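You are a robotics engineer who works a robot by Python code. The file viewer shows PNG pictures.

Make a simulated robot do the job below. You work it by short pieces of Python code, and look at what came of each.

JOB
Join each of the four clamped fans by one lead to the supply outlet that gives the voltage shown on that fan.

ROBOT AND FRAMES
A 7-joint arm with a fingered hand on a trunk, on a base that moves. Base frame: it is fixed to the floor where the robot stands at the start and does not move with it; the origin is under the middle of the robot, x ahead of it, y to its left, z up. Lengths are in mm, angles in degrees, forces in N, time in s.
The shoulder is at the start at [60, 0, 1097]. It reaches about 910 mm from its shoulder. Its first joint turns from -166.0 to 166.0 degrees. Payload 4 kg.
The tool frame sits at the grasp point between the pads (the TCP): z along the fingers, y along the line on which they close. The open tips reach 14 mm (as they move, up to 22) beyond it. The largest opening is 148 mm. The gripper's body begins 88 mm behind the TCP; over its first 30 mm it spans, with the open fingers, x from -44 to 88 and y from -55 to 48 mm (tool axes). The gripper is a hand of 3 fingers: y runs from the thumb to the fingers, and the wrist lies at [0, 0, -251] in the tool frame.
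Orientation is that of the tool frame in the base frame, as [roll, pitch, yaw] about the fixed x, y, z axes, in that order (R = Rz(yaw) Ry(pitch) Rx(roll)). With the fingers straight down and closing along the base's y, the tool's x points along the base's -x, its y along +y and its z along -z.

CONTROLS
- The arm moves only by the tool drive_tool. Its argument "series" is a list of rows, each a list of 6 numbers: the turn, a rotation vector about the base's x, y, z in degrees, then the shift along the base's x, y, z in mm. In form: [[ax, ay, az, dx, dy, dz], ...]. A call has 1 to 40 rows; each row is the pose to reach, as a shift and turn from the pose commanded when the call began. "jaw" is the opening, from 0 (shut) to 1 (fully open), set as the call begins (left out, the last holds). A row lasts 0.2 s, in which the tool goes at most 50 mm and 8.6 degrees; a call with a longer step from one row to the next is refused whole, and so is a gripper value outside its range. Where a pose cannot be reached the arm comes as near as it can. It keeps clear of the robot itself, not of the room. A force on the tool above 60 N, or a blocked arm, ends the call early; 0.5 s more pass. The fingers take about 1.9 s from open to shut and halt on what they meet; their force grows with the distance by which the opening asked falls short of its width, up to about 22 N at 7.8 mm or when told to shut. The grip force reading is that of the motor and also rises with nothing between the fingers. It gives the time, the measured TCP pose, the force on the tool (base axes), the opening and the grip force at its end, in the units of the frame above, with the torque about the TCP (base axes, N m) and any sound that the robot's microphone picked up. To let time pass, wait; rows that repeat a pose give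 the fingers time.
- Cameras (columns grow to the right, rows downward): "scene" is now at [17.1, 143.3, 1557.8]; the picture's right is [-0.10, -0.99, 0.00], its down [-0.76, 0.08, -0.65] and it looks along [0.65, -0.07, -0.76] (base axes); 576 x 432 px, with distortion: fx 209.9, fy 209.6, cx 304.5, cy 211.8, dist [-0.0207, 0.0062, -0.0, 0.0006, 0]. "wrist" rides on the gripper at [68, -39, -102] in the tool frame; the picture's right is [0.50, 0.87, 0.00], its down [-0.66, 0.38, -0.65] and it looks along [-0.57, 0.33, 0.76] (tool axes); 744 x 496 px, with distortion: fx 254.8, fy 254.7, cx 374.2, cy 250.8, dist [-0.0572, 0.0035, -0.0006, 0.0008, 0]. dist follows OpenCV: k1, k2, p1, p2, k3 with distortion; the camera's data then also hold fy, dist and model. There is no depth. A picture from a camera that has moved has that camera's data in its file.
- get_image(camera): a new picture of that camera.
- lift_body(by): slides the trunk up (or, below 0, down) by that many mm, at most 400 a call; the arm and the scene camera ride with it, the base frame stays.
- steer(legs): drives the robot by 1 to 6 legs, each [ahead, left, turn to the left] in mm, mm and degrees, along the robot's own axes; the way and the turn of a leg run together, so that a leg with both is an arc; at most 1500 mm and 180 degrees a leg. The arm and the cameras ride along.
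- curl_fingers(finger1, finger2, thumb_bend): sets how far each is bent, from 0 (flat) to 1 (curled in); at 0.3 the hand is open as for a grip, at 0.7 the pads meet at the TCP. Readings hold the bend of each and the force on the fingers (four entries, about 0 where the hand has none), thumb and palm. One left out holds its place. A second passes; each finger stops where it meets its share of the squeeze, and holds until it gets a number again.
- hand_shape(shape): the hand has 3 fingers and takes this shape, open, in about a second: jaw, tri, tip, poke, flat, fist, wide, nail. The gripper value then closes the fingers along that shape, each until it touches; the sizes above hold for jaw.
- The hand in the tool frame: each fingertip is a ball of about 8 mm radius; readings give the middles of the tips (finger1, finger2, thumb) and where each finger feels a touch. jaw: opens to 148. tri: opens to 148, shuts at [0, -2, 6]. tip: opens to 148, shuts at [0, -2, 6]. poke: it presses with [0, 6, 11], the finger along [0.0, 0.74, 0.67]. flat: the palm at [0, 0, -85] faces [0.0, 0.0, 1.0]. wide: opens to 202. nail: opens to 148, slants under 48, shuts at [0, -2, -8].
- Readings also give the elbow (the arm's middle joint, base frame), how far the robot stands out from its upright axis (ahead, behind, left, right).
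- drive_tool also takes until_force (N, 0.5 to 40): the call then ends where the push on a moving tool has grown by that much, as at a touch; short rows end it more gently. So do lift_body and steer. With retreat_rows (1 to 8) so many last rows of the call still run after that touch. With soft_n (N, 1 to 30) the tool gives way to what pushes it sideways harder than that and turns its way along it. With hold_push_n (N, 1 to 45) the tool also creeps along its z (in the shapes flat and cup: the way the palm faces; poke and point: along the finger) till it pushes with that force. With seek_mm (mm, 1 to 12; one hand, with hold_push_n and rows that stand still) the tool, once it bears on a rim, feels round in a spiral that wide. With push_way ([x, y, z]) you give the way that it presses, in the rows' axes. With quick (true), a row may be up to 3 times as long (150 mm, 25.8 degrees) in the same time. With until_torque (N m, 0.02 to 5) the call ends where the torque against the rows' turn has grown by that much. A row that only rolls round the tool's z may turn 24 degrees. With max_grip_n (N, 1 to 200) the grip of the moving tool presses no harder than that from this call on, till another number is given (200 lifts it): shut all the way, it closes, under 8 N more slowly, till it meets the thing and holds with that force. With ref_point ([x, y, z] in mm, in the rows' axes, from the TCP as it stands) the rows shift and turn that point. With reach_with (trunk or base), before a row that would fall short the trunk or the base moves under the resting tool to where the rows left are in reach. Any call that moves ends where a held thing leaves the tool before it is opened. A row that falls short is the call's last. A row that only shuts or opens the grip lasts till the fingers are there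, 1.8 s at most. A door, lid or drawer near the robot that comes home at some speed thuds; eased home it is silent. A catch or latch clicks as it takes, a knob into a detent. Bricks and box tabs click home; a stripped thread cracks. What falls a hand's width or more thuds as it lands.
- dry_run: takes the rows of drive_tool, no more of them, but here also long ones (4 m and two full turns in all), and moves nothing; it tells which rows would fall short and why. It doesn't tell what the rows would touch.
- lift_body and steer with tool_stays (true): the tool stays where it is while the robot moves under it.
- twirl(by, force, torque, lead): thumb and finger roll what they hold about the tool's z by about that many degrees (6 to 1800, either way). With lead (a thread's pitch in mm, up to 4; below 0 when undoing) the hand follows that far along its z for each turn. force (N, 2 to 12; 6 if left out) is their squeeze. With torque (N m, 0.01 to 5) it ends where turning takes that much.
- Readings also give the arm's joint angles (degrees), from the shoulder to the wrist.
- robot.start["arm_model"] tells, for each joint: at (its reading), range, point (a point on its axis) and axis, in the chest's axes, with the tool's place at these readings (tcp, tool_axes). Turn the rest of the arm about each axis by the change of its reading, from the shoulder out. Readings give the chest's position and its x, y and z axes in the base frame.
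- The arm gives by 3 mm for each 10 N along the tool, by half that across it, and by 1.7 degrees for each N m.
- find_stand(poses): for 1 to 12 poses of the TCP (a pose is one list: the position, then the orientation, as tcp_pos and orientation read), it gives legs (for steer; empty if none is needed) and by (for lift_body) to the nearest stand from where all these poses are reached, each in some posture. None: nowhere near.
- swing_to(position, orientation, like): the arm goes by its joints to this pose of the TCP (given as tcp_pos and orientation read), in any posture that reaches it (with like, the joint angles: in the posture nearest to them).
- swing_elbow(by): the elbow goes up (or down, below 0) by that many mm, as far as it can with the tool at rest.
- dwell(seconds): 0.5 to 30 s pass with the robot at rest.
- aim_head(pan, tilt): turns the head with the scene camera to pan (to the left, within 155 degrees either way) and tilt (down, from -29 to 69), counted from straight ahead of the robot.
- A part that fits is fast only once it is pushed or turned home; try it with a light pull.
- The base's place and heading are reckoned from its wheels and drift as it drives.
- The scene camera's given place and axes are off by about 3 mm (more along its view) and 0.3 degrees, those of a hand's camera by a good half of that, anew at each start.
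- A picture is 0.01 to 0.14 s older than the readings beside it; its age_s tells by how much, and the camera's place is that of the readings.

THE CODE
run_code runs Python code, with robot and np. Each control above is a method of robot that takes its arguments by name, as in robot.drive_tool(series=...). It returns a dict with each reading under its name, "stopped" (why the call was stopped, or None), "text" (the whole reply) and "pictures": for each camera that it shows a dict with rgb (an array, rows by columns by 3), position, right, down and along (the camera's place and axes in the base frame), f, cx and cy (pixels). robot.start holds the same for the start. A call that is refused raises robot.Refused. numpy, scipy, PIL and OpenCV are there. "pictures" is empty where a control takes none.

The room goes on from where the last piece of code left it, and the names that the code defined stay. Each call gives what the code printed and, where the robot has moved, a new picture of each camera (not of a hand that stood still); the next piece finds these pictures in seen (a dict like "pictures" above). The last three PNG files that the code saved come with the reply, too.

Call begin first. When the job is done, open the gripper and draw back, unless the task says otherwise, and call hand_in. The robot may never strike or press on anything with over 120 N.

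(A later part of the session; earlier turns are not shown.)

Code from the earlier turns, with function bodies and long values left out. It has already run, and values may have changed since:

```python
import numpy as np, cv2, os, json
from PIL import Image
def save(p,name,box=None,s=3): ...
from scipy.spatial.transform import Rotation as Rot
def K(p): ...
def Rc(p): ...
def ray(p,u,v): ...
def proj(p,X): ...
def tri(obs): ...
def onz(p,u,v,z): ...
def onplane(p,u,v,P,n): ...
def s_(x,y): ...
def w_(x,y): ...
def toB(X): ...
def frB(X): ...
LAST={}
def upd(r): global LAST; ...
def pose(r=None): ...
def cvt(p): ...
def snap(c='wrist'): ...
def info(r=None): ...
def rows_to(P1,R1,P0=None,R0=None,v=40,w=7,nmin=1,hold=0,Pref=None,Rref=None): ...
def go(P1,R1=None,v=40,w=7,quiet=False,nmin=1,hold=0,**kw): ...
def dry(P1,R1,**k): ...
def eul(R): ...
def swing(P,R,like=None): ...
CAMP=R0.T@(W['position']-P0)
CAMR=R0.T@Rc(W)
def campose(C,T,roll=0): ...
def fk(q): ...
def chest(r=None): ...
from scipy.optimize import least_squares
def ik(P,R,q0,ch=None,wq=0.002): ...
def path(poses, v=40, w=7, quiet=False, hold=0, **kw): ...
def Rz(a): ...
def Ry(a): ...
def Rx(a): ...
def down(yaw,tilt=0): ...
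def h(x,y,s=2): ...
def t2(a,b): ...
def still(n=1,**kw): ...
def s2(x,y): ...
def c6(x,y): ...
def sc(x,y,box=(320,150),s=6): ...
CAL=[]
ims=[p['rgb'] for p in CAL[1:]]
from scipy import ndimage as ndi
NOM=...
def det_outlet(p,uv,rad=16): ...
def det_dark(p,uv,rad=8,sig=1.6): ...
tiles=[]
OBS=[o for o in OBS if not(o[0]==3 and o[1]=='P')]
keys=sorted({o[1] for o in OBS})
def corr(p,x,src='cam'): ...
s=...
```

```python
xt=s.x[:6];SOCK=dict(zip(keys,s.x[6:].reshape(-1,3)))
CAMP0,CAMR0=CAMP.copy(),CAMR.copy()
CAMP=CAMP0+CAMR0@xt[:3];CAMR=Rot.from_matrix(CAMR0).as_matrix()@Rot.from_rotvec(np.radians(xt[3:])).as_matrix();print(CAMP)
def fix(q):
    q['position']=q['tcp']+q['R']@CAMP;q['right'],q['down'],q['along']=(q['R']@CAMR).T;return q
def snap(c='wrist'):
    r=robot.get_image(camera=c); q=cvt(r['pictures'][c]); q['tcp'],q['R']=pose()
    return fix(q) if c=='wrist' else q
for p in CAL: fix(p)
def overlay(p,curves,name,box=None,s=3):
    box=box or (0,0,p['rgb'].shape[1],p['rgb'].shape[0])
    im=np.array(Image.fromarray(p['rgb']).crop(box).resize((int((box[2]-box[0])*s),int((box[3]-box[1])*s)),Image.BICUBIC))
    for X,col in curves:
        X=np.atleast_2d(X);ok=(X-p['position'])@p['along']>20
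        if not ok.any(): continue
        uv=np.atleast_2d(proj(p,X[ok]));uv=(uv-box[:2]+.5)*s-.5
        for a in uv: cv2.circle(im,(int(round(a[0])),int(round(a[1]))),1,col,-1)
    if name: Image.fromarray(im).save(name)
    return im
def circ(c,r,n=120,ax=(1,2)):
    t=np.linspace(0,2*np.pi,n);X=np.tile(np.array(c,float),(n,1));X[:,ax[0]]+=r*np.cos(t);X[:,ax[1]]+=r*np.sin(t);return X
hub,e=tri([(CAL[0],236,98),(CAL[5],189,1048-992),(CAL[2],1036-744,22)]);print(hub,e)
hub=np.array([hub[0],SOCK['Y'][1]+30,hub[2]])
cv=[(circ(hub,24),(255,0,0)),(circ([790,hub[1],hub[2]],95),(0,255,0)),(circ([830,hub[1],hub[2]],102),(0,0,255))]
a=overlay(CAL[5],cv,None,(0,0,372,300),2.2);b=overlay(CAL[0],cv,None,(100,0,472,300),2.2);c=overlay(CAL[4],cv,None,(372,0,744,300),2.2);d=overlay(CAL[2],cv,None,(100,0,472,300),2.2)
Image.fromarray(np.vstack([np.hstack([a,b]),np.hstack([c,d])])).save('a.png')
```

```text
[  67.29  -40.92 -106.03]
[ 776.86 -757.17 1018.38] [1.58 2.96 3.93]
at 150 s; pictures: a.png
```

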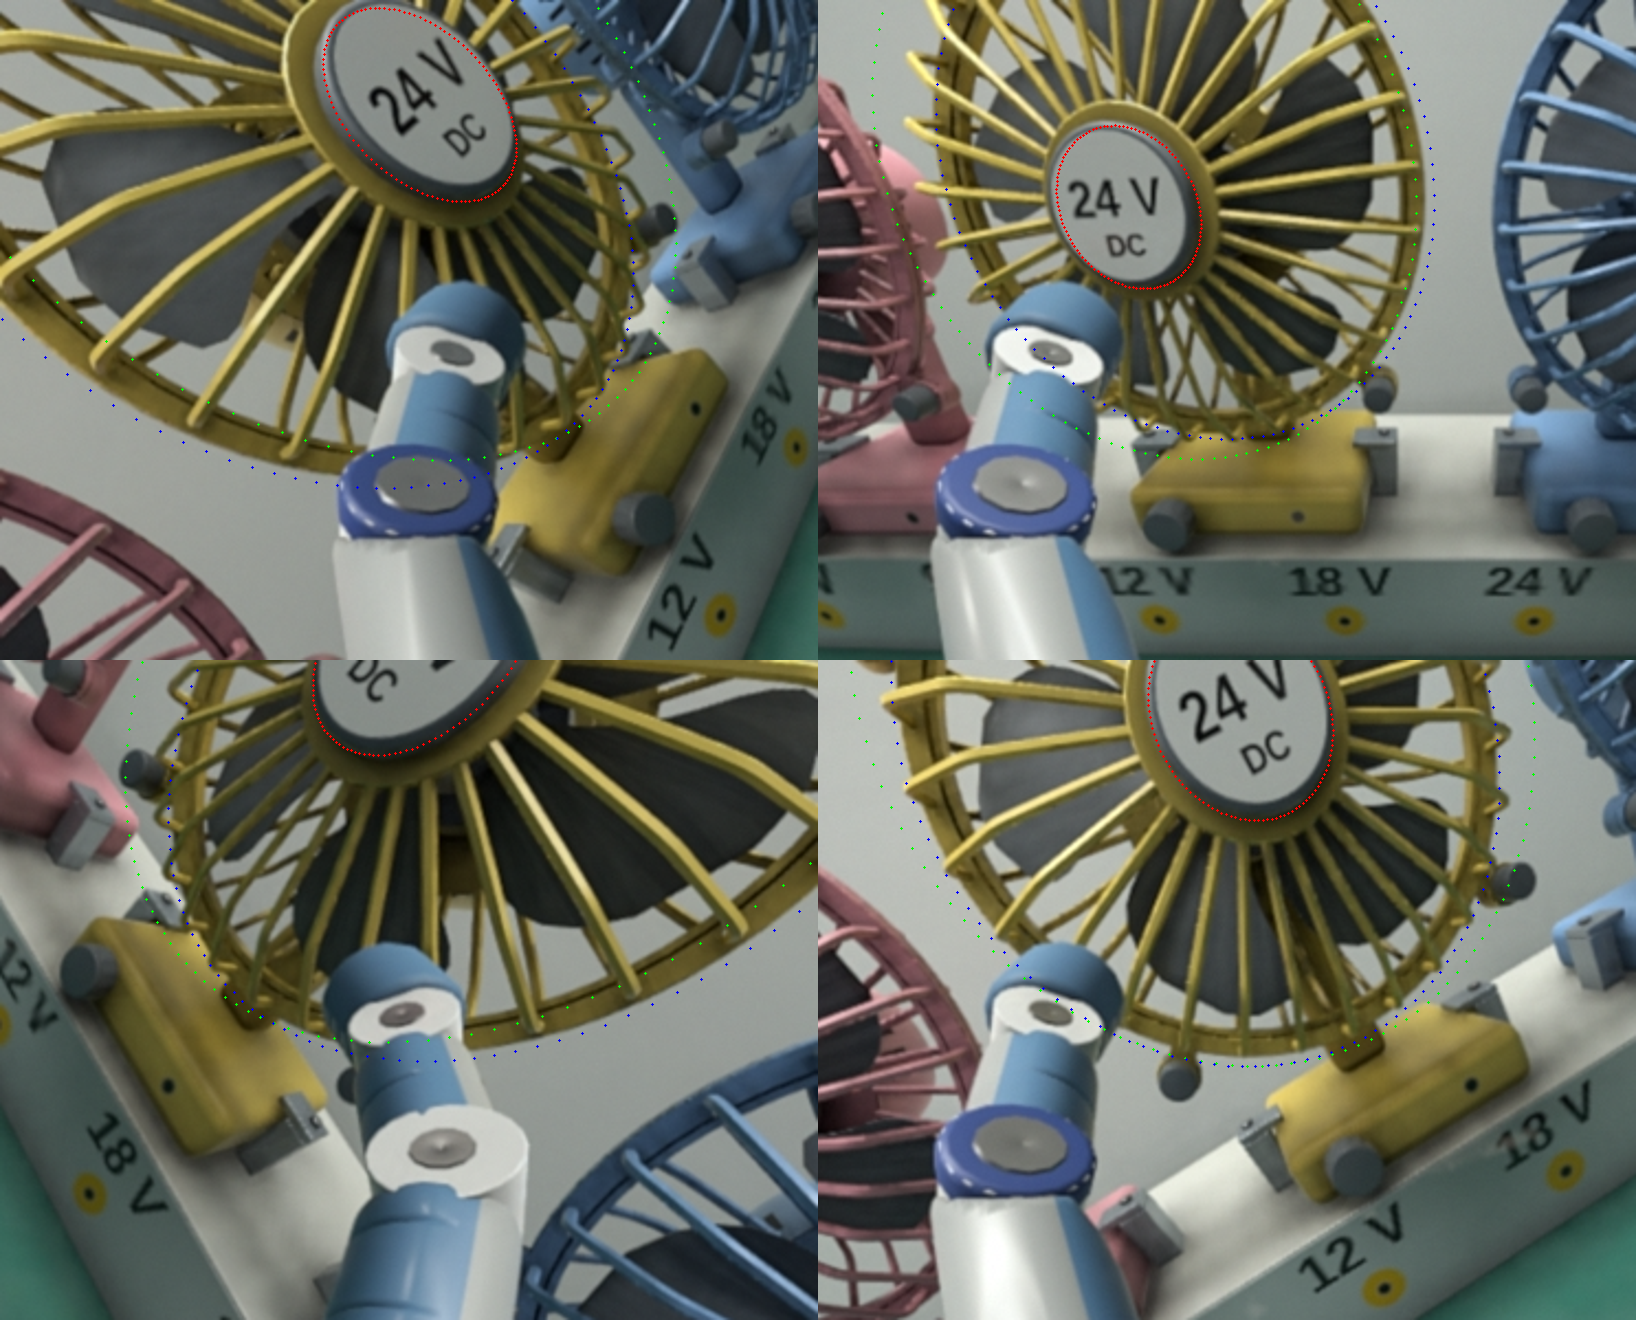

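```python
ZT=779.
def hand_spheres(openr=0):
    S=[]
    for az in(30,150,270):
        e=np.array([np.cos(np.radians(az)),np.sin(np.radians(az)),0])
        J=[(39,-84,11),(46+openr*.5,-41-openr*.2,10),(32+openr*.85,-13,8),(16+openr,5.5,8)]
        for a,b in zip(J[:-1],J[1:]):
            for t in(0,.33,.66):
                r,z,rad=np.array(a)*(1-t)+np.array(b)*t;S.append([*(e*r+[0,0,z]),rad])
        S.append([*(e*J[-1][0]+[0,0,J[-1][1]]),8])
        for z in(-100,-120): S.append([*(e*30+[0,0,z]),22])
    for z in(-115,-135): S.append([0,0,z,42])
    for z in(-160,-190,-220): S.append([0,0,z,40])
    S.append([0,0,-251,50]);S.append([73,-43,-111,17]);S.append([50,-29,-120,10])
    return np.array(S)
def sd_box(X,lo,hi):
    d=np.maximum(np.array(lo)-X,X-np.array(hi));return np.linalg.norm(np.maximum(d,0),axis=1)+np.minimum(d.max(1),0)
def sd_poly(p,V):
    V=np.array(V,float);d=np.full(len(p),1e9);ins=np.ones(len(p),bool)
    for a,b in zip(V,np.roll(V,-1,0)):
        e=b-a;w=p-a;t=np.clip(w@e/(e@e),0,1);d=np.minimum(d,np.linalg.norm(w-t[:,None]*e,axis=1));ins&=(e[0]*w[:,1]-e[1]*w[:,0])>=0
    return np.where(ins,-d,d)
SIGN={'FL':np.array([413,-1156.]),'a':38.}
def env(X):
    o={}
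    o['bench']=sd_box(X,[472,-1490,730],[1095,1500,ZT])
    bx=SOCK['18'][0]
    o['box']=sd_box(X,[bx,SOCK['24'][1]-150,ZT],[1050,SOCK['5'][1]+150,SOCK['Y'][2]-14])
    g=[];f=[]
    for k in'GPYB':
        s=SOCK[k];c=s+[0,30,149]
        g.append(sd_poly(np.c_[X[:,0]-s[0],np.hypot(X[:,1]-c[1],X[:,2]-c[2])],[(-58,-32),(150,-32),(150,50),(20,101),(-8,101),(-23,96),(-46,71),(-58,32)]))
        for sy in(-1,1):
            for sz in(-1,1): g.append(np.linalg.norm(X-(c+[-8,78*sy,78*sz]),axis=1)-11)
        f.append(sd_box(X,s+[0,-25,-14],s+[130,85,16]));f.append(np.linalg.norm(X-(s+[-6,70,2]),axis=1)-14)
    o['guard']=np.min(g,0);o['foot']=np.min(f,0)
    if SIGN:
        a=np.radians(SIGN['a']);d=np.array([np.sin(a),-np.cos(a)]);b=np.array([np.cos(a),np.sin(a)]);w=X[:,:2]-SIGN['FL']
        l=w@d;s2=sd_poly(np.c_[w@b,X[:,2]-ZT],[(0,0),(195,0),(152,265)])
        dl=np.maximum(-l,l-425);o['sign']=np.hypot(np.maximum(s2,0),np.maximum(dl,0))+np.minimum(np.maximum(s2,dl),0)
    o['shelf']=sd_box(X,[-700,-1500,0],[192,-1100,1800]);o['wall']=1093-X[:,0]
    return o
def clear(P,R,openr=0,skiptips=False):
    H=hand_spheres(openr)
    if skiptips: H=H[H[:,2]<-10]
    X=H[:,:3]@R.T+P
    return {k:round(float((v-H[:,3]).min()),1) for k,v in env(X).items() if (v-H[:,3]).min()<60}
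PIN=np.array([0,7.5,5.5])
def Rgrip(theta):  # plug along +X, thumb on top
    t=np.radians(theta);z=np.array([np.sin(t),0,-np.cos(t)]);y=np.array([-np.cos(t),0,-np.sin(t)]);return np.array([np.cross(y,z),y,z]).T
for k in('12','24','Y','B'):
  for th in(55,65,80):
    for ro in ((0,-20,20) if k.isdigit() else(0,-30,-60,-90,30,60,90)):
        R=Rx(ro)@Rgrip(th);P=SOCK[k]-[19,0,0]-R@PIN
        print(k,th,ro,R[:,2],clear(P,R,4))
```

```text
12 55 0 [ 0.82  0.   -0.57] {'bench': 21.0, 'box': -5.5, 'guard': 45.9, 'foot': 8.2}
12 55 -20 [ 0.82 -0.2  -0.54] {'bench': 14.7, 'box': -5.5, 'guard': 39.8, 'foot': 21.0}
12 55 20 [ 0.82  0.2  -0.54] {'bench': 14.7, 'box': -5.5, 'guard': 42.7, 'foot': 4.0}
12 65 0 [ 0.91  0.   -0.42] {'bench': 20.8, 'box': -1.4, 'guard': 52.9, 'foot': 13.8}
12 65 -20 [ 0.91 -0.14 -0.4 ] {'bench': 11.3, 'box': -1.4, 'guard': 59.1, 'foot': 24.6}
12 65 20 [ 0.91  0.14 -0.4 ] {'bench': 11.3, 'box': -1.4, 'guard': 50.1, 'foot': 10.8}
12 80 0 [ 0.98  0.   -0.17] {'bench': 13.0, 'box': 5.5, 'foot': 22.6}
12 80 -20 [ 0.98 -0.06 -0.16] {'bench': -0.7, 'box': 5.5, 'foot': 29.5}
12 80 20 [ 0.98  0.06 -0.16] {'bench': -0.7, 'box': 5.5, 'foot': 20.7}
24 55 0 [ 0.82  0.   -0.57] {'bench': 21.5, 'box': -4.4, 'guard': 45.4, 'foot': 10.9}
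24 55 -20 [ 0.82 -0.2  -0.54] {'bench': 15.2, 'box': -4.4, 'guard': 39.9, 'foot': 24.1}
24 55 20 [ 0.82  0.2  -0.54] {'bench': 15.2, 'box': -4.4, 'guard': 43.6, 'foot': 3.8, 'sign': 40.0}
24 65 0 [ 0.91  0.   -0.42] {'bench': 21.3, 'box': -0.2, 'guard': 54.4, 'foot': 16.1}
24 65 -20 [ 0.91 -0.14 -0.4 ] {'bench': 11.7, 'box': -0.2, 'guard': 59.2, 'foot': 27.5}
24 65 20 [ 0.91  0.14 -0.4 ] {'bench': 11.7, 'box': -0.2, 'guard': 50.8, 'foot': 11.0, 'sign': 39.5}
24 80 0 [ 0.98  0.   -0.17] {'bench': 13.5, 'box': 6.6, 'foot': 24.5}
24 80 -20 [ 0.98 -0.06 -0.16] {'bench': -0.2, 'box': 6.6, 'foot': 31.6}
24 80 20 [ 0.98  0.06 -0.16] {'bench': -0.2, 'box': 6.6, 'foot': 21.1, 'sign': 54.8}
Y 55 0 [ 0.82  0.   -0.57] {'box': 4.9, 'guard': -17.3, 'foot': -0.7}
Y 55 -30 [ 0.82 -0.29 -0.5 ] {'box': -2.0, 'guard': -14.4, 'foot': -3.2}
Y 55 -60 [ 0.82 -0.5  -0.29] {'bench': 52.9, 'box': -3.2, 'guard': 11.2, 'foot': -4.8}
Y 55 -90 [ 0.82 -0.57 -0.  ] {'bench': 40.6, 'box': -3.2, 'guard': 22.7, 'foot': -7.4}
Y 55 30 [ 0.82  0.29 -0.5 ] {'box': -2.0, 'guard': 1.9, 'foot': -3.2}
Y 55 60 [ 0.82  0.5  -0.29] {'bench': 52.9, 'box': -3.2, 'guard': 20.8, 'foot': -4.8}
Y 55 90 [ 0.82  0.57 -0.  ] {'bench': 2.1, 'box': -3.2, 'guard': 23.6, 'foot': -4.8}
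Y 65 0 [ 0.91  0.   -0.42] {'box': 4.5, 'guard': -6.6, 'foot': 3.6}
Y 65 -30 [ 0.91 -0.21 -0.37] {'box': -2.4, 'guard': -3.9, 'foot': 1.3}
Y 65 -60 [ 0.91 -0.37 -0.21] {'bench': 48.7, 'box': -3.6, 'guard': 16.3, 'foot': -0.6}
Y 65 -90 [ 0.91 -0.42 -0.  ] {'bench': 40.6, 'box': -3.6, 'guard': 23.5, 'foot': -0.6}
Y 65 30 [ 0.91  0.21 -0.37] {'box': -2.4, 'guard': 9.6, 'foot': 1.3}
Y 65 60 [ 0.91  0.37 -0.21] {'bench': 48.7, 'box': -3.6, 'guard': 24.7, 'foot': -0.6}
Y 65 90 [ 0.91  0.42 -0.  ] {'bench': 2.1, 'box': -3.6, 'guard': 22.9, 'foot': -0.6}
Y 80 0 [ 0.98  0.   -0.17] {'box': 4.1, 'guard': 5.6, 'foot': 10.0}
Y 80 -30 [ 0.98 -0.09 -0.15] {'bench': 54.4, 'box': -3.0, 'guard': 7.4, 'foot': 8.1}
Y 80 -60 [ 0.98 -0.15 -0.09] {'bench': 42.1, 'box': -4.2, 'guard': 23.2, 'foot': 6.2}
Y 80 -90 [ 0.98 -0.17 -0.  ] {'bench': 40.6, 'box': -4.2, 'guard': 24.2, 'foot': 6.2}
Y 80 30 [ 0.98  0.09 -0.15] {'bench': 54.4, 'box': -3.0, 'guard': 18.5, 'foot': 8.1}
Y 80 60 [ 0.98  0.15 -0.09] {'bench': 42.1, 'box': -4.2, 'guard': 26.1, 'foot': 6.2}
Y 80 90 [ 0.98  0.17 -0.  ] {'bench': 2.1, 'box': -4.2, 'guard': 21.3, 'foot': 6.4}
B 55 0 [ 0.82  0.   -0.57] {'box': 5.8, 'guard': -17.3, 'foot': -0.7, 'sign': 31.2}
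B 55 -30 [ 0.82 -0.29 -0.5 ] {'box': -0.6, 'guard': -14.4, 'foot': -3.2}
B 55 -60 [ 0.82 -0.5  -0.29] {'bench': 53.3, 'box': -1.7, 'guard': 11.2, 'foot': -4.8}
B 55 -90 [ 0.82 -0.57 -0.  ] {'bench': 40.9, 'box': -1.7, 'guard': 22.7, 'foot': -7.4}
B 55 30 [ 0.82  0.29 -0.5 ] {'box': -0.6, 'guard': 1.9, 'foot': -3.2, 'sign': -18.7}
B 55 60 [ 0.82  0.5  -0.29] {'bench': 53.3, 'box': -1.7, 'guard': 20.8, 'foot': -4.8, 'sign': -61.7}
B 55 90 [ 0.82  0.57 -0.  ] {'bench': 2.5, 'box': -1.7, 'guard': 23.6, 'foot': -4.8, 'sign': -86.5}
B 65 0 [ 0.91  0.   -0.42] {'box': 5.5, 'guard': -6.6, 'foot': 3.6, 'sign': 7.5}
B 65 -30 [ 0.91 -0.21 -0.37] {'box': -1.0, 'guard': -3.9, 'foot': 1.3, 'sign': 54.5}
B 65 -60 [ 0.91 -0.37 -0.21] {'bench': 49.0, 'box': -2.1, 'guard': 16.3, 'foot': -0.6}
B 65 -90 [ 0.91 -0.42 -0.  ] {'bench': 40.9, 'box': -2.1, 'guard': 23.5, 'foot': -0.6}
B 65 30 [ 0.91  0.21 -0.37] {'box': -1.0, 'guard': 9.6, 'foot': 1.3, 'sign': -30.6}
B 65 60 [ 0.91  0.37 -0.21] {'bench': 49.0, 'box': -2.1, 'guard': 24.7, 'foot': -0.6, 'sign': -63.0}
B 65 90 [ 0.91  0.42 -0.  ] {'bench': 2.5, 'box': -2.1, 'guard': 22.9, 'foot': -0.6, 'sign': -81.6}
B 80 0 [ 0.98  0.   -0.17] {'box': 5.0, 'guard': 5.6, 'foot': 10.0, 'sign': -13.0}
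B 80 -30 [ 0.98 -0.09 -0.15] {'bench': 54.8, 'box': -1.6, 'guard': 7.4, 'foot': 8.1, 'sign': 11.5}
B 80 -60 [ 0.98 -0.15 -0.09] {'bench': 42.5, 'box': -2.7, 'guard': 23.2, 'foot': 6.2, 'sign': 28.2}
B 80 -90 [ 0.98 -0.17 -0.  ] {'bench': 40.9, 'box': -2.7, 'guard': 24.2, 'foot': 6.2, 'sign': 32.4}
B 80 30 [ 0.98  0.09 -0.15] {'bench': 54.8, 'box': -1.6, 'guard': 18.5, 'foot': 8.1, 'sign': -37.2}
B 80 60 [ 0.98  0.15 -0.09] {'bench': 42.5, 'box': -2.7, 'guard': 26.1, 'foot': 6.2, 'sign': -51.9}
B 80 90 [ 0.98  0.17 -0.  ] {'bench': 2.5, 'box': -2.7, 'guard': 21.3, 'foot': 6.4, 'sign': -60.3}
at 150 s; pictures: none, as the robot has not moved
```

```python
def pathclear(poses,openr=0,skiptips=False):
    Pa,Ra=pose();m={}
    for Pb,Rb in poses:
        Pb=np.array(Pb,float);rv=Rot.from_matrix(Rb@Ra.T).as_rotvec();n=int(max(2,np.linalg.norm(Pb-Pa)/15,np.degrees(np.linalg.norm(rv))/4))
        for t in np.linspace(0,1,n+1)[1:]:
            for k,v in clear(Pa+(Pb-Pa)*t,Rot.from_rotvec(rv*t).as_matrix()@Ra,openr,skiptips).items(): m[k]=min(m.get(k,99),v)
        Pa,Ra=Pb,Rb
    return m
def drypath(poses):
    Pr,Rr=pose();Pa,Ra=Pr,Rr;rows=[]
    for Pb,Rb in poses:
        rows+=rows_to(Pb,Rb,Pa,Ra,v=120,w=20,Pref=Pr,Rref=Rr);Pa,Ra=np.array(Pb,float),Rb
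    return robot.dry_run(series=rows[:40])['text'].split('\n')[0]
def spath(poses,openr=None,minc=8,**kw):
    if openr is None: openr=max(0,max(np.hypot(*t[:2]) for t in LAST['fingertips'])-16)
    m=pathclear(poses,openr);d=drypath(poses)
    if (m and min(m.values())<minc) or not d.startswith('every'):
        print('NOT MOVED',m,d);raise RuntimeError('path')
    print('clear',m);return path(poses,**kw)
upd(robot.hand_shape(shape='tip'));still(2,jaw=0.3)
R=Rz(90)@Rgrip(55)
spath([([600,-520,980],Rz(40)@Rgrip(60)),(np.array([526,-277,785+45])-R@PIN-[0,25,0],R)])
G1=snap();save(G1,'a.png',(250,120,500,320),5)
```

```text
clear {'bench': 36.4}
t 157.4 stop None P [ 525.3  -302.34  839.1 ] x [ 1.   -0.   -0.01] y [-0.   -0.58 -0.82] z [-0.    0.82 -0.57]
  F [-0.43 -1.01 -0.6 ] T [0.02 0.02 0.04] w 43.1 gf 0.1 ff [0.0, 0.1, 0.0, 0.0, 0.1, 0.0] tips [[26.1, 15.8, 6.1], [-26.0, 15.4, 6.4], [-0.1, -29.7, 5.1]]
  q [22.0, 85.9, 64.9, 93.6, -31.6, 19.8, 114.6] elbow [ 391.8  -769.52 1119.7 ] base [   9.27 -676.15] 0.2 chest z 1109.6 []
at 157 s; pictures: scene, wrist, a.png
```

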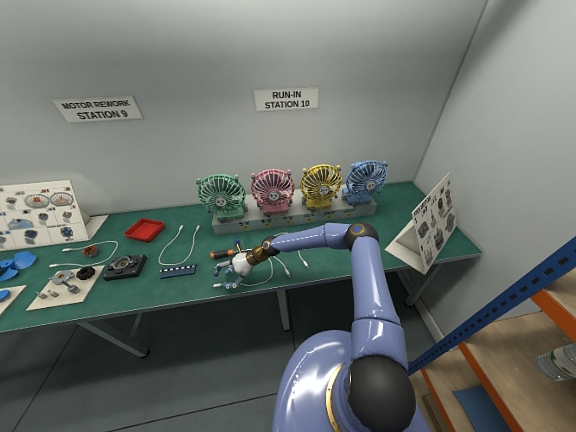

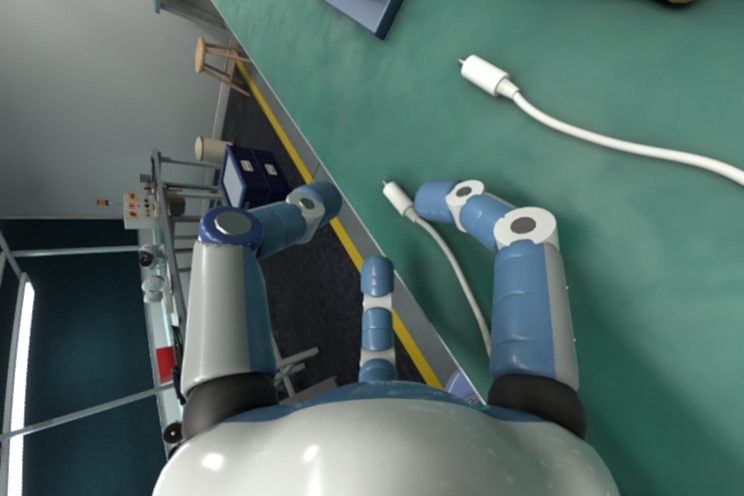

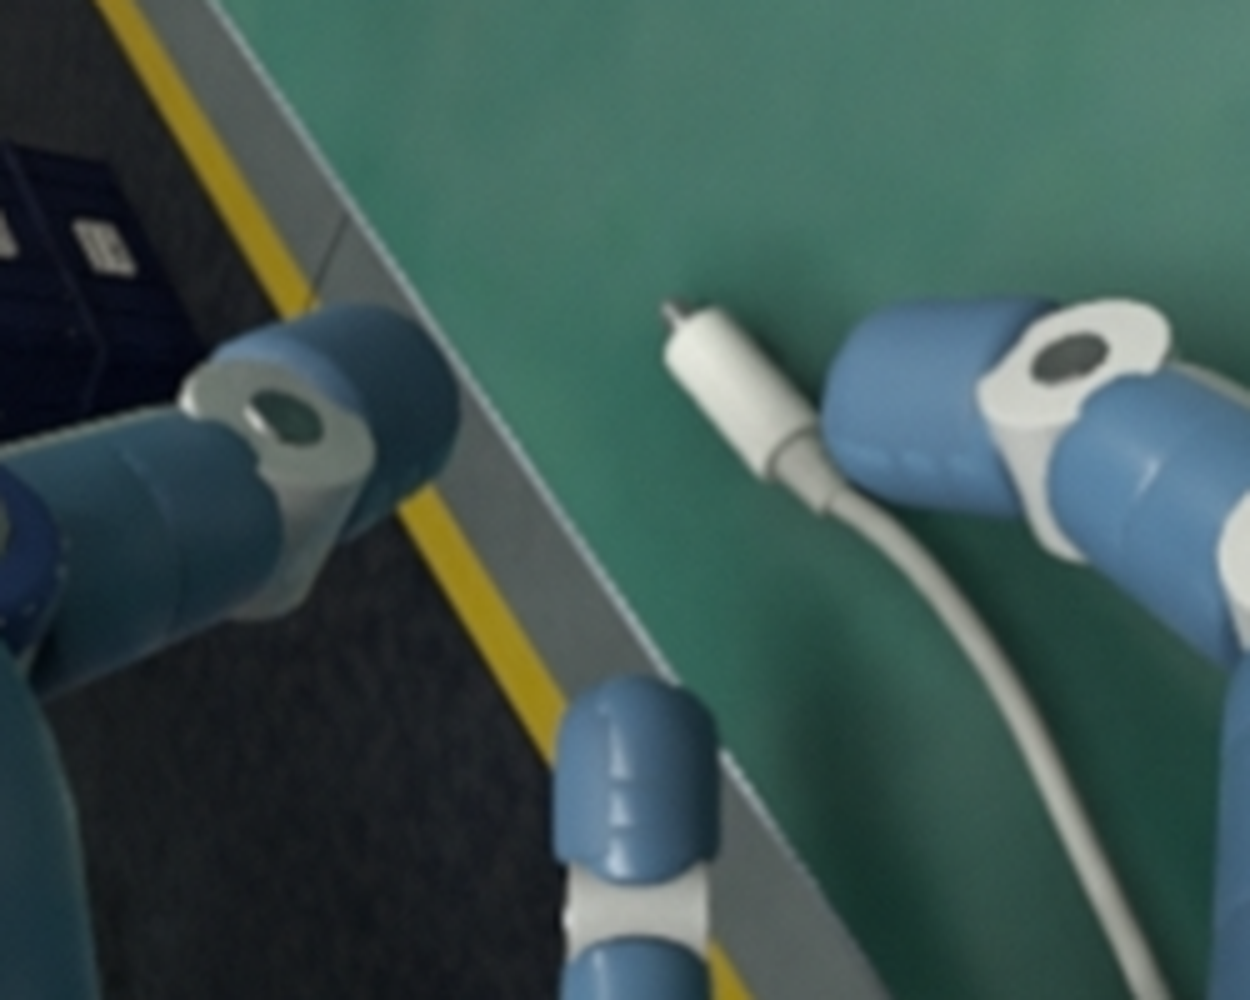

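```python
BL,BR,TL_,TR_=26.5,6.0,9.0,2.75
def plug_parts(F,d):
    d=np.array(d,float)/np.linalg.norm(d);a=np.cross(d,[.1,.2,1]);a/=np.linalg.norm(a);b=np.cross(d,a)
    t=np.linspace(0,2*np.pi,28,endpoint=False);C=np.outer(np.cos(t),a)+np.outer(np.sin(t),b)
    ring=lambda s,r: F+d*s+C*r
    return [np.vstack([ring(0,BR),ring(-BL,BR)]),np.vstack([ring(-BL,4.0),ring(-BL-10,2.9)]),np.vstack([ring(0,TR_),ring(TL_,TR_)])]
def rend(p,F,d,box,ss=6):
    m=np.zeros(((box[3]-box[1])*ss,(box[2]-box[0])*ss),np.uint8)
    for X in plug_parts(F,d)[:2]:
        uv=(proj(p,X)-box[:2]+.5)*ss-.5
        cv2.fillConvexPoly(m,cv2.convexHull(np.round(uv*16).astype(np.int32)),255,cv2.LINE_8,4)
    return cv2.GaussianBlur(cv2.resize(m.astype(np.float32)/255,(box[2]-box[0],box[3]-box[1]),interpolation=cv2.INTER_AREA),(0,0),0.7)
def alpha(p,box):
    im=p['rgb'][box[1]:box[3],box[0]:box[2]].astype(float);R_,G_,B_=im[...,0],im[...,1],im[...,2]
    blue=ndi.binary_dilation(ndi.gaussian_filter(B_-G_,0.7)>6,iterations=2)
    gr=(G_-R_>0.25*G_)&~blue;k=np.median(R_[gr]/G_[gr]) if gr.sum()>30 else .56
    loc=ndi.maximum_filter(G_,5);loc=np.maximum(loc,110)
    return np.clip((R_-k*G_)/((0.97-k)*loc*0.92),0,1),~blue
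def plug_draw(p,F,d,name='a.png',s=8,half=55,extra=()):
    c=proj(p,F-np.array(d)*10);box=(int(c[0]-half),int(c[1]-half),int(c[0]+half),int(c[1]+half))
    im=np.array(Image.fromarray(p['rgb']).crop(box).resize((2*half*s,2*half*s),Image.BICUBIC))
    for X in plug_parts(F,d):
        uv=(proj(p,X)-box[:2]+.5)*s-.5;cv2.polylines(im,[cv2.convexHull(np.round(uv).astype(np.int32))],True,(255,0,0),1)
    for X,col in extra:
        for a in np.atleast_2d((proj(p,X)-box[:2]+.5)*s-.5): cv2.circle(im,(int(round(a[0])),int(round(a[1]))),2,col,-1)
    if name: Image.fromarray(im).save(name)
    return im
def fit_plug(ps,par,x0,step,prior=None):
    x=np.array(x0,float);step=np.array(step,float)
    for sig in(2.5,1.0,0):
        F,d=par(x);dat=[]
        for p in ps:
            c=proj(p,F-d*15);hb=int(254*32/np.linalg.norm(F-p['position']))+4
            box=np.array([max(0,c[0]-hb),max(0,c[1]-hb),min(744,c[0]+hb),min(496,c[1]+hb)]).astype(int)
            al,ok=alpha(p,box);near=ndi.binary_dilation(rend(p,F,d,box)>.3,iterations=int(3+sig*2))
            ok=ok&near
            if 'mask' in p: ok&=~p['mask'][box[1]:box[3],box[0]:box[2]]
            dat.append((p,box,al,ok))
        def f(x):
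            F,d=par(x);o=[]
            for p,box,al,ok in dat:
                e=(rend(p,F,d,box)-al)*ok
                o.append((ndi.gaussian_filter(e,sig)*(1+sig) if sig else e)[ok])
            if prior: o.append(prior(x))
            return np.concatenate(o)
        def jac(x): return np.array([(f(x+np.eye(len(x))[i]*step[i])-f(x-np.eye(len(x))[i]*step[i]))/(2*step[i]) for i in range(len(x))]).T
        s=least_squares(f,x,jac,x_scale=step,max_nfev=12,loss='soft_l1',f_scale=.5);x=s.x
    return x,np.sqrt(np.mean(s.fun**2))
def dirv(yaw,pit=0): y,q=np.radians([yaw,pit]);return np.array([np.cos(y)*np.cos(q),np.sin(y)*np.cos(q),np.sin(q)])
def fit_table(p,uvF,uvR,z=None,name='a.png'):
    z=z or ZT+6;F=onz(p,*uvF,z);Rr=onz(p,*uvR,z);yaw=np.degrees(np.arctan2(*(F-Rr)[1::-1]))
    par=lambda x:(np.array([x[0],x[1],z]),dirv(x[2]))
    x,e=fit_plug([p],par,[F[0],F[1],yaw],[.3,.3,1]);print('plug',x,'rms',round(e,3));plug_draw(p,*par(x),name);return par(x)[0],x[2]
F1,yw1=fit_table(G1,(389,187),(409,210))
F2,yw2=fit_table(G1,(471,66),(502,85),name='b.png')
```

```text
plug [ 520.15 -249.87   91.44] rms 0.15
plug [ 610.93 -248.42   90.81] rms 0.151
at 157 s; pictures: a.png, b.png
```

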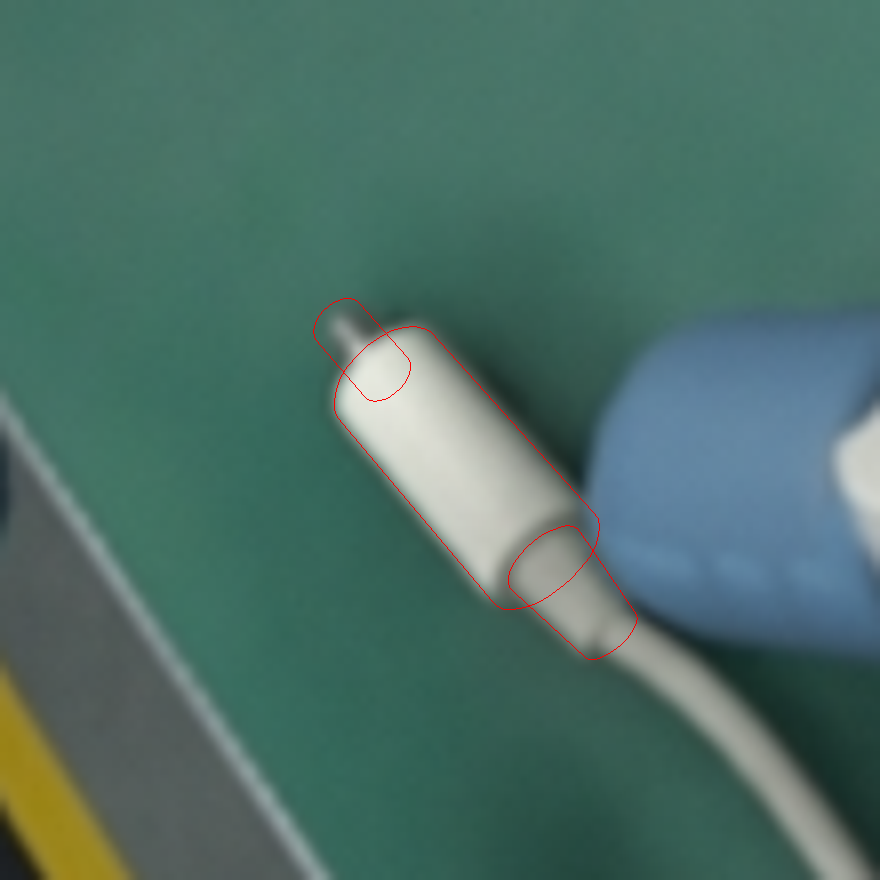

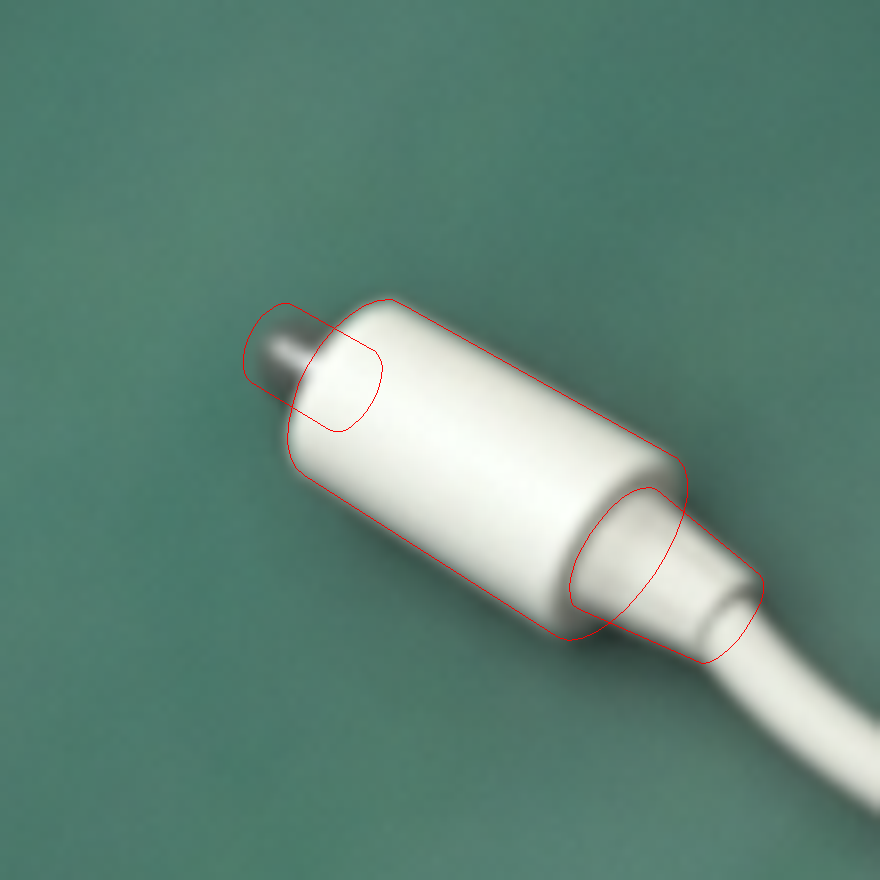

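```python
TR_=2.1;TL_=8.5
def pin_now():
    t=np.array(LAST['fingertips']);return (t[0]+t[1])/2
upd(robot.curl_fingers(finger1=0.615,finger2=0.615,thumb_bend=0.55));info()
R=Rz(yw1)@Rgrip(55);Q=F1-21*dirv(yw1)
go(Q+[0,0,22]-R@[0,11.5,6],R,v=15)
G2=snap()
par=lambda x:(np.array(x[:3]),dirv(x[3]))
x,e=fit_plug([G1,G2],par,[*F2,yw2],[.3,.3,.3,1]);print(x,e)
x,e=fit_plug([G1,G2],par,[*F1,yw1],[.3,.3,.3,1]);print(x,e);plug_draw(G2,*par(x))
```

```text
t 158.3 stop None P [ 525.43 -302.28  839.3 ] x [ 1.   -0.01 -0.01] y [-0.01 -0.57 -0.82] z [ 0.    0.82 -0.57]
  F [-0.2  -0.46  0.5 ] T [-0.04  0.01  0.03] w 38.0 gf 0.0 ff [0.1, 0.0, 0.0, 0.0, 0.0, 0.0] tips [[21.6, 11.4, 5.9], [-20.8, 13.5, 5.8], [-0.2, -35.9, 6.0]]
  q [22.0, 85.8, 64.8, 93.8, -31.5, 19.5, 114.8] elbow [ 391.8  -769.52 1119.7 ] base [   9.27 -676.15] 0.2 chest z 1109.6 []
t 159.3 stop None P [ 522.37 -269.45  820.8 ] x [1.   0.03 0.  ] y [ 0.02 -0.57 -0.82] z [-0.02  0.82 -0.58]
  F [ 0.14 -0.17 -0.7 ] T [-0.03  0.01  0.03] w 37.9 gf 0.1 ff [0.0, 0.0, 0.0, 0.0, 0.0, 0.0] tips [[21.6, 11.4, 5.9], [-20.8, 13.5, 5.8], [-0.2, -35.9, 6.0]]
  q [16.6, 88.6, 64.3, 88.6, -31.3, 19.8, 113.2] elbow [ 400.55 -737.81 1102.7 ] base [   9.27 -676.15] 0.2 chest z 1109.6 []
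[ 610.92 -248.13  784.76   90.82] 0.14730869127754337
[ 520.42 -249.71  785.46   90.31] 0.16743899174877666
at 159 s; pictures: scene, wrist, a.png
```

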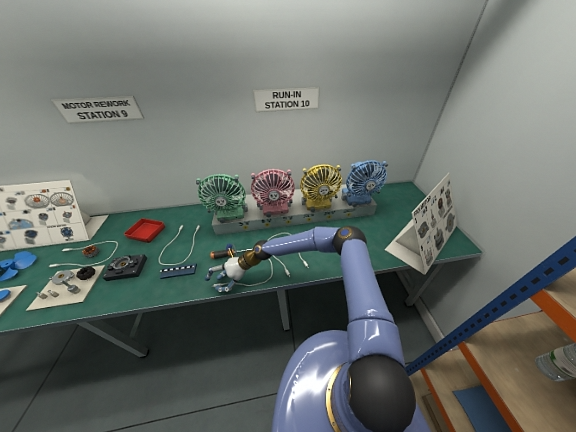

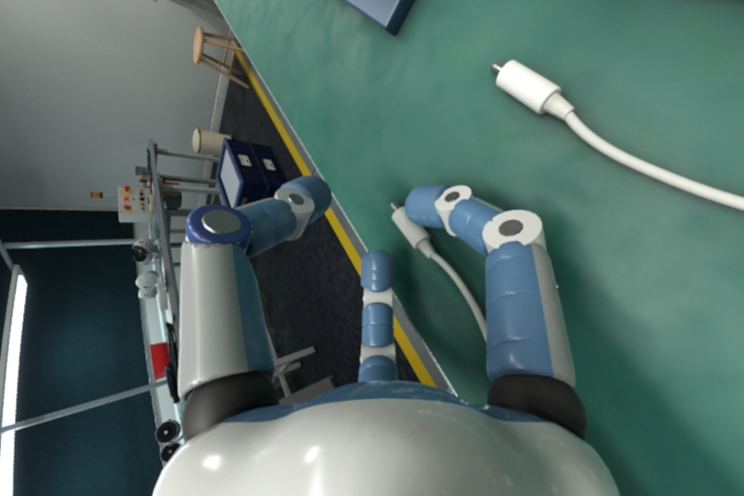

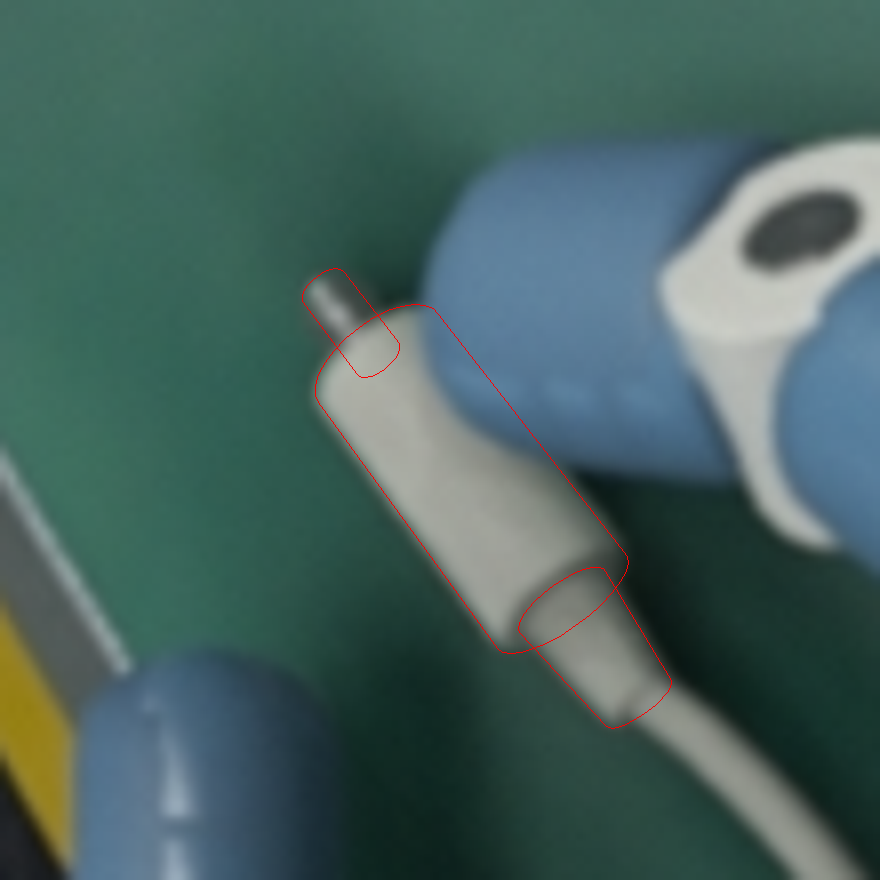

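```python
F1=np.array([520.3,-249.8,785]);yw1=91
R=Rz(yw1)@Rgrip(55);Q=F1-21*dirv(yw1)
Pg=Q-R@[0,8,5.5]
go(np.r_[Pg[:2],Q[2]+10-(R@[0,12,6])[2]],R,v=8)
P,_=pose();print('pin',P+R@pin_now())
go(np.r_[Pg[:2],P[2]-14],R,v=1,until_force=2.5)
upd(robot.dwell(seconds=.6));info();P,R_=pose();print('pin',P+R_@pin_now(),Pg)
G3=snap();plug_draw(G3,F1,dirv(yw1));
```

```text
t 160.1 stop None P [ 521.11 -269.35  807.2 ] x [1.   0.02 0.  ] y [ 0.01 -0.57 -0.82] z [-0.01  0.82 -0.57]
  F [-0.41 -0.7   0.  ] T [-0.   -0.01  0.  ] w 37.9 gf 0.0 ff [0.0, 0.0, 0.1, 0.0, 0.0, 0.0] tips [[21.6, 11.4, 5.9], [-20.8, 13.5, 5.8], [-0.2, -35.9, 6.0]]
  q [16.8, 90.2, 63.7, 88.8, -31.5, 18.2, 112.1] elbow [ 398.27 -742.38 1090.  ] base [   9.27 -676.15] 0.2 chest z 1109.6 []
pin [ 521.55 -271.69  793.65]
t 162.5 stop stopped in row 10: the force on the tool changed by as much as was asked; the commanded pose now lies on the row's line, as far along as the tool got P [ 519.36 -270.12  803.  ] x [1.   0.02 0.01] y [ 0.01 -0.57 -0.82] z [-0.01  0.82 -0.57]
  F [0.67 1.56 5.2 ] T [ 0.05 -0.01  0.03] w 37.9 gf 2.2 ff [2.3, 2.5, 0.1, 0.0, 0.0, 0.0] tips [[21.6, 11.4, 5.9], [-20.7, 11.7, 5.6], [-0.2, -35.9, 6.0]]
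  q [16.9, 90.9, 63.6, 88.5, -31.5, 18.1, 111.4] elbow [ 397.88 -739.71 1088.3 ] base [   9.27 -676.15] 0.2 chest z 1109.7 [('touch', [[24.2, 20.5, 10.8], [-23.7, 18.9, 11.1], None])]
t 163.1 stop None P [ 519.27 -270.08  803.4 ] x [1.   0.02 0.01] y [ 0.01 -0.56 -0.83] z [-0.01  0.83 -0.56]
  F [0.17 1.67 5.3 ] T [ 0.04  0.   -0.02] w 38.0 gf 3.0 ff [2.7, 2.6, 0.1, 0.0, 0.0, 0.0] tips [[21.6, 13.0, 5.8], [-21.5, 13.3, 6.3], [-0.2, -35.9, 6.0]]
  q [16.9, 90.9, 63.6, 88.5, -31.5, 18.1, 111.4] elbow [ 397.88 -739.71 1088.3 ] base [   9.27 -676.15] 0.2 chest z 1109.6 [('touch', [[23.5, 19.3, 10.4], [-24.1, 20.2, 11.1], None])]
pin [ 519.43 -272.52  789.13] [ 520.67 -270.71  794.71]
at 163 s; pictures: scene, wrist, a.png
```

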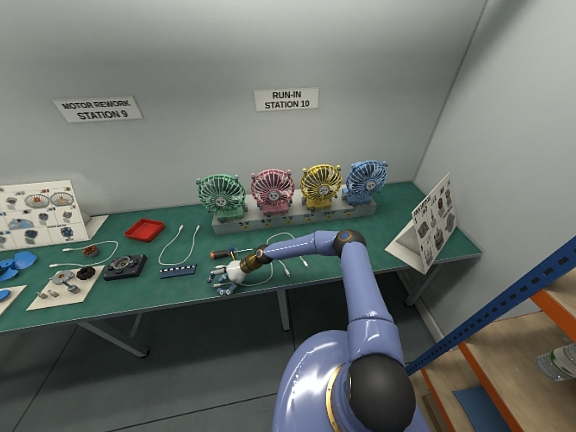

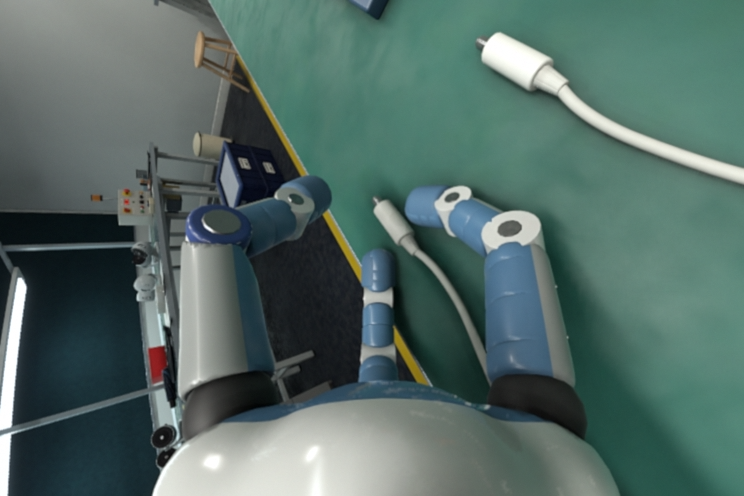

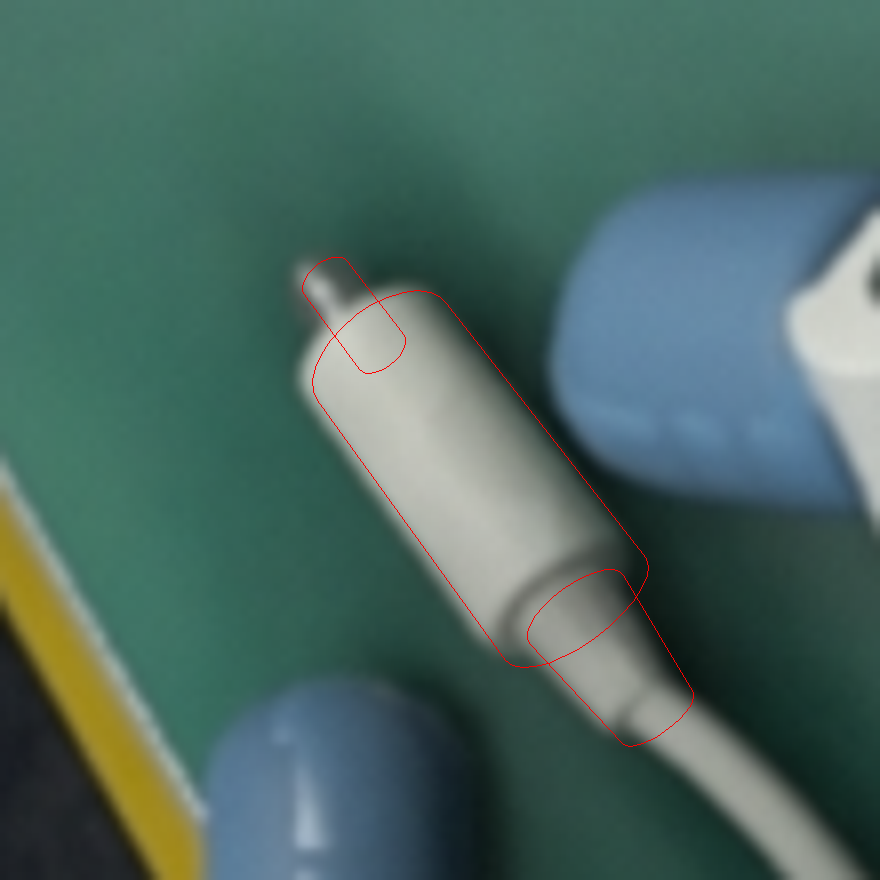

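```python
def pinw():
    P,R=pose();return P+R@pin_now()
upd(robot.curl_fingers(finger1=0.648,finger2=0.648));info();print(pinw())
P,R_=pose()
go(P+[0.6,0,-6],R,v=0.7,until_force=3)
print(pinw())
upd(robot.curl_fingers(finger1=0.8,finger2=0.8));upd(robot.dwell(seconds=.6));info();print(pinw(),LAST['bend'])
G4=snap();plug_draw(G4,F1,dirv(yw1));
```

```text
t 164.0 stop None P [ 519.95 -271.03  800.2 ] x [1.   0.02 0.  ] y [ 0.01 -0.57 -0.82] z [-0.01  0.82 -0.57]
  F [0.49 0.12 0.8 ] T [0.   0.   0.03] w 32.4 gf 0.1 ff [0.1, 0.0, 0.0, 0.0, 0.0, 0.1] tips [[15.7, 8.4, 6.1], [-15.7, 9.3, 5.8], [-0.2, -35.9, 6.0]]
  q [16.9, 90.9, 63.5, 88.4, -31.5, 18.2, 111.4] elbow [ 400.12 -741.86 1088.9 ] base [   9.27 -676.15] 0.2 chest z 1109.6 []
[ 519.98 -271.17  789.54]
t 165.8 stop stopped in row 7: the force on the tool changed by as much as was asked; the commanded pose now lies on the row's line, as far along as the tool got P [ 520.35 -270.87  798.9 ] x [1.   0.02 0.  ] y [ 0.01 -0.57 -0.82] z [-0.01  0.82 -0.58]
  F [0.26 0.11 2.2 ] T [-0.03 -0.01 -0.02] w 32.9 gf 0.9 ff [1.5, 0.6, 0.0, 0.0, 0.1, 0.1] tips [[15.7, 8.4, 6.1], [-15.7, 9.3, 5.8], [-0.2, -35.9, 6.0]]
  q [16.5, 90.6, 63.1, 88.2, -31.3, 18.2, 111.6] elbow [ 400.22 -739.08 1090.2 ] base [   9.27 -676.15] 0.2 chest z 1109.6 [('touch', [[19.5, 15.7, 11.1], [-18.7, 15.8, 10.6], None])]
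[ 520.37 -271.09  788.24]
t 167.7 stop None P [ 519.5  -268.77  798.9 ] x [1.   0.02 0.  ] y [ 0.01 -0.57 -0.82] z [-0.01  0.82 -0.58]
  F [ 1.43  0.04 -0.2 ] T [ 0.01 -0.    0.01] w 26.5 gf 4.6 ff [4.1, 4.2, 0.1, 0.1, 0.0, 0.0] tips [[10.8, 3.7, 3.6], [-11.7, 5.0, 4.3], [-0.2, -35.9, 6.0]]
  q [16.3, 90.6, 63.0, 88.2, -31.3, 18.1, 111.7] elbow [ 398.79 -736.84 1088.5 ] base [   9.27 -676.15] 0.2 chest z 1109.6 [('touch', [[6.2, 6.2, 4.3], [-5.1, 6.6, 5.8], None])]
[ 519.04 -268.05  793.07] [0.69, 0.69, 0.55]
at 168 s; pictures: scene, wrist, a.png
```

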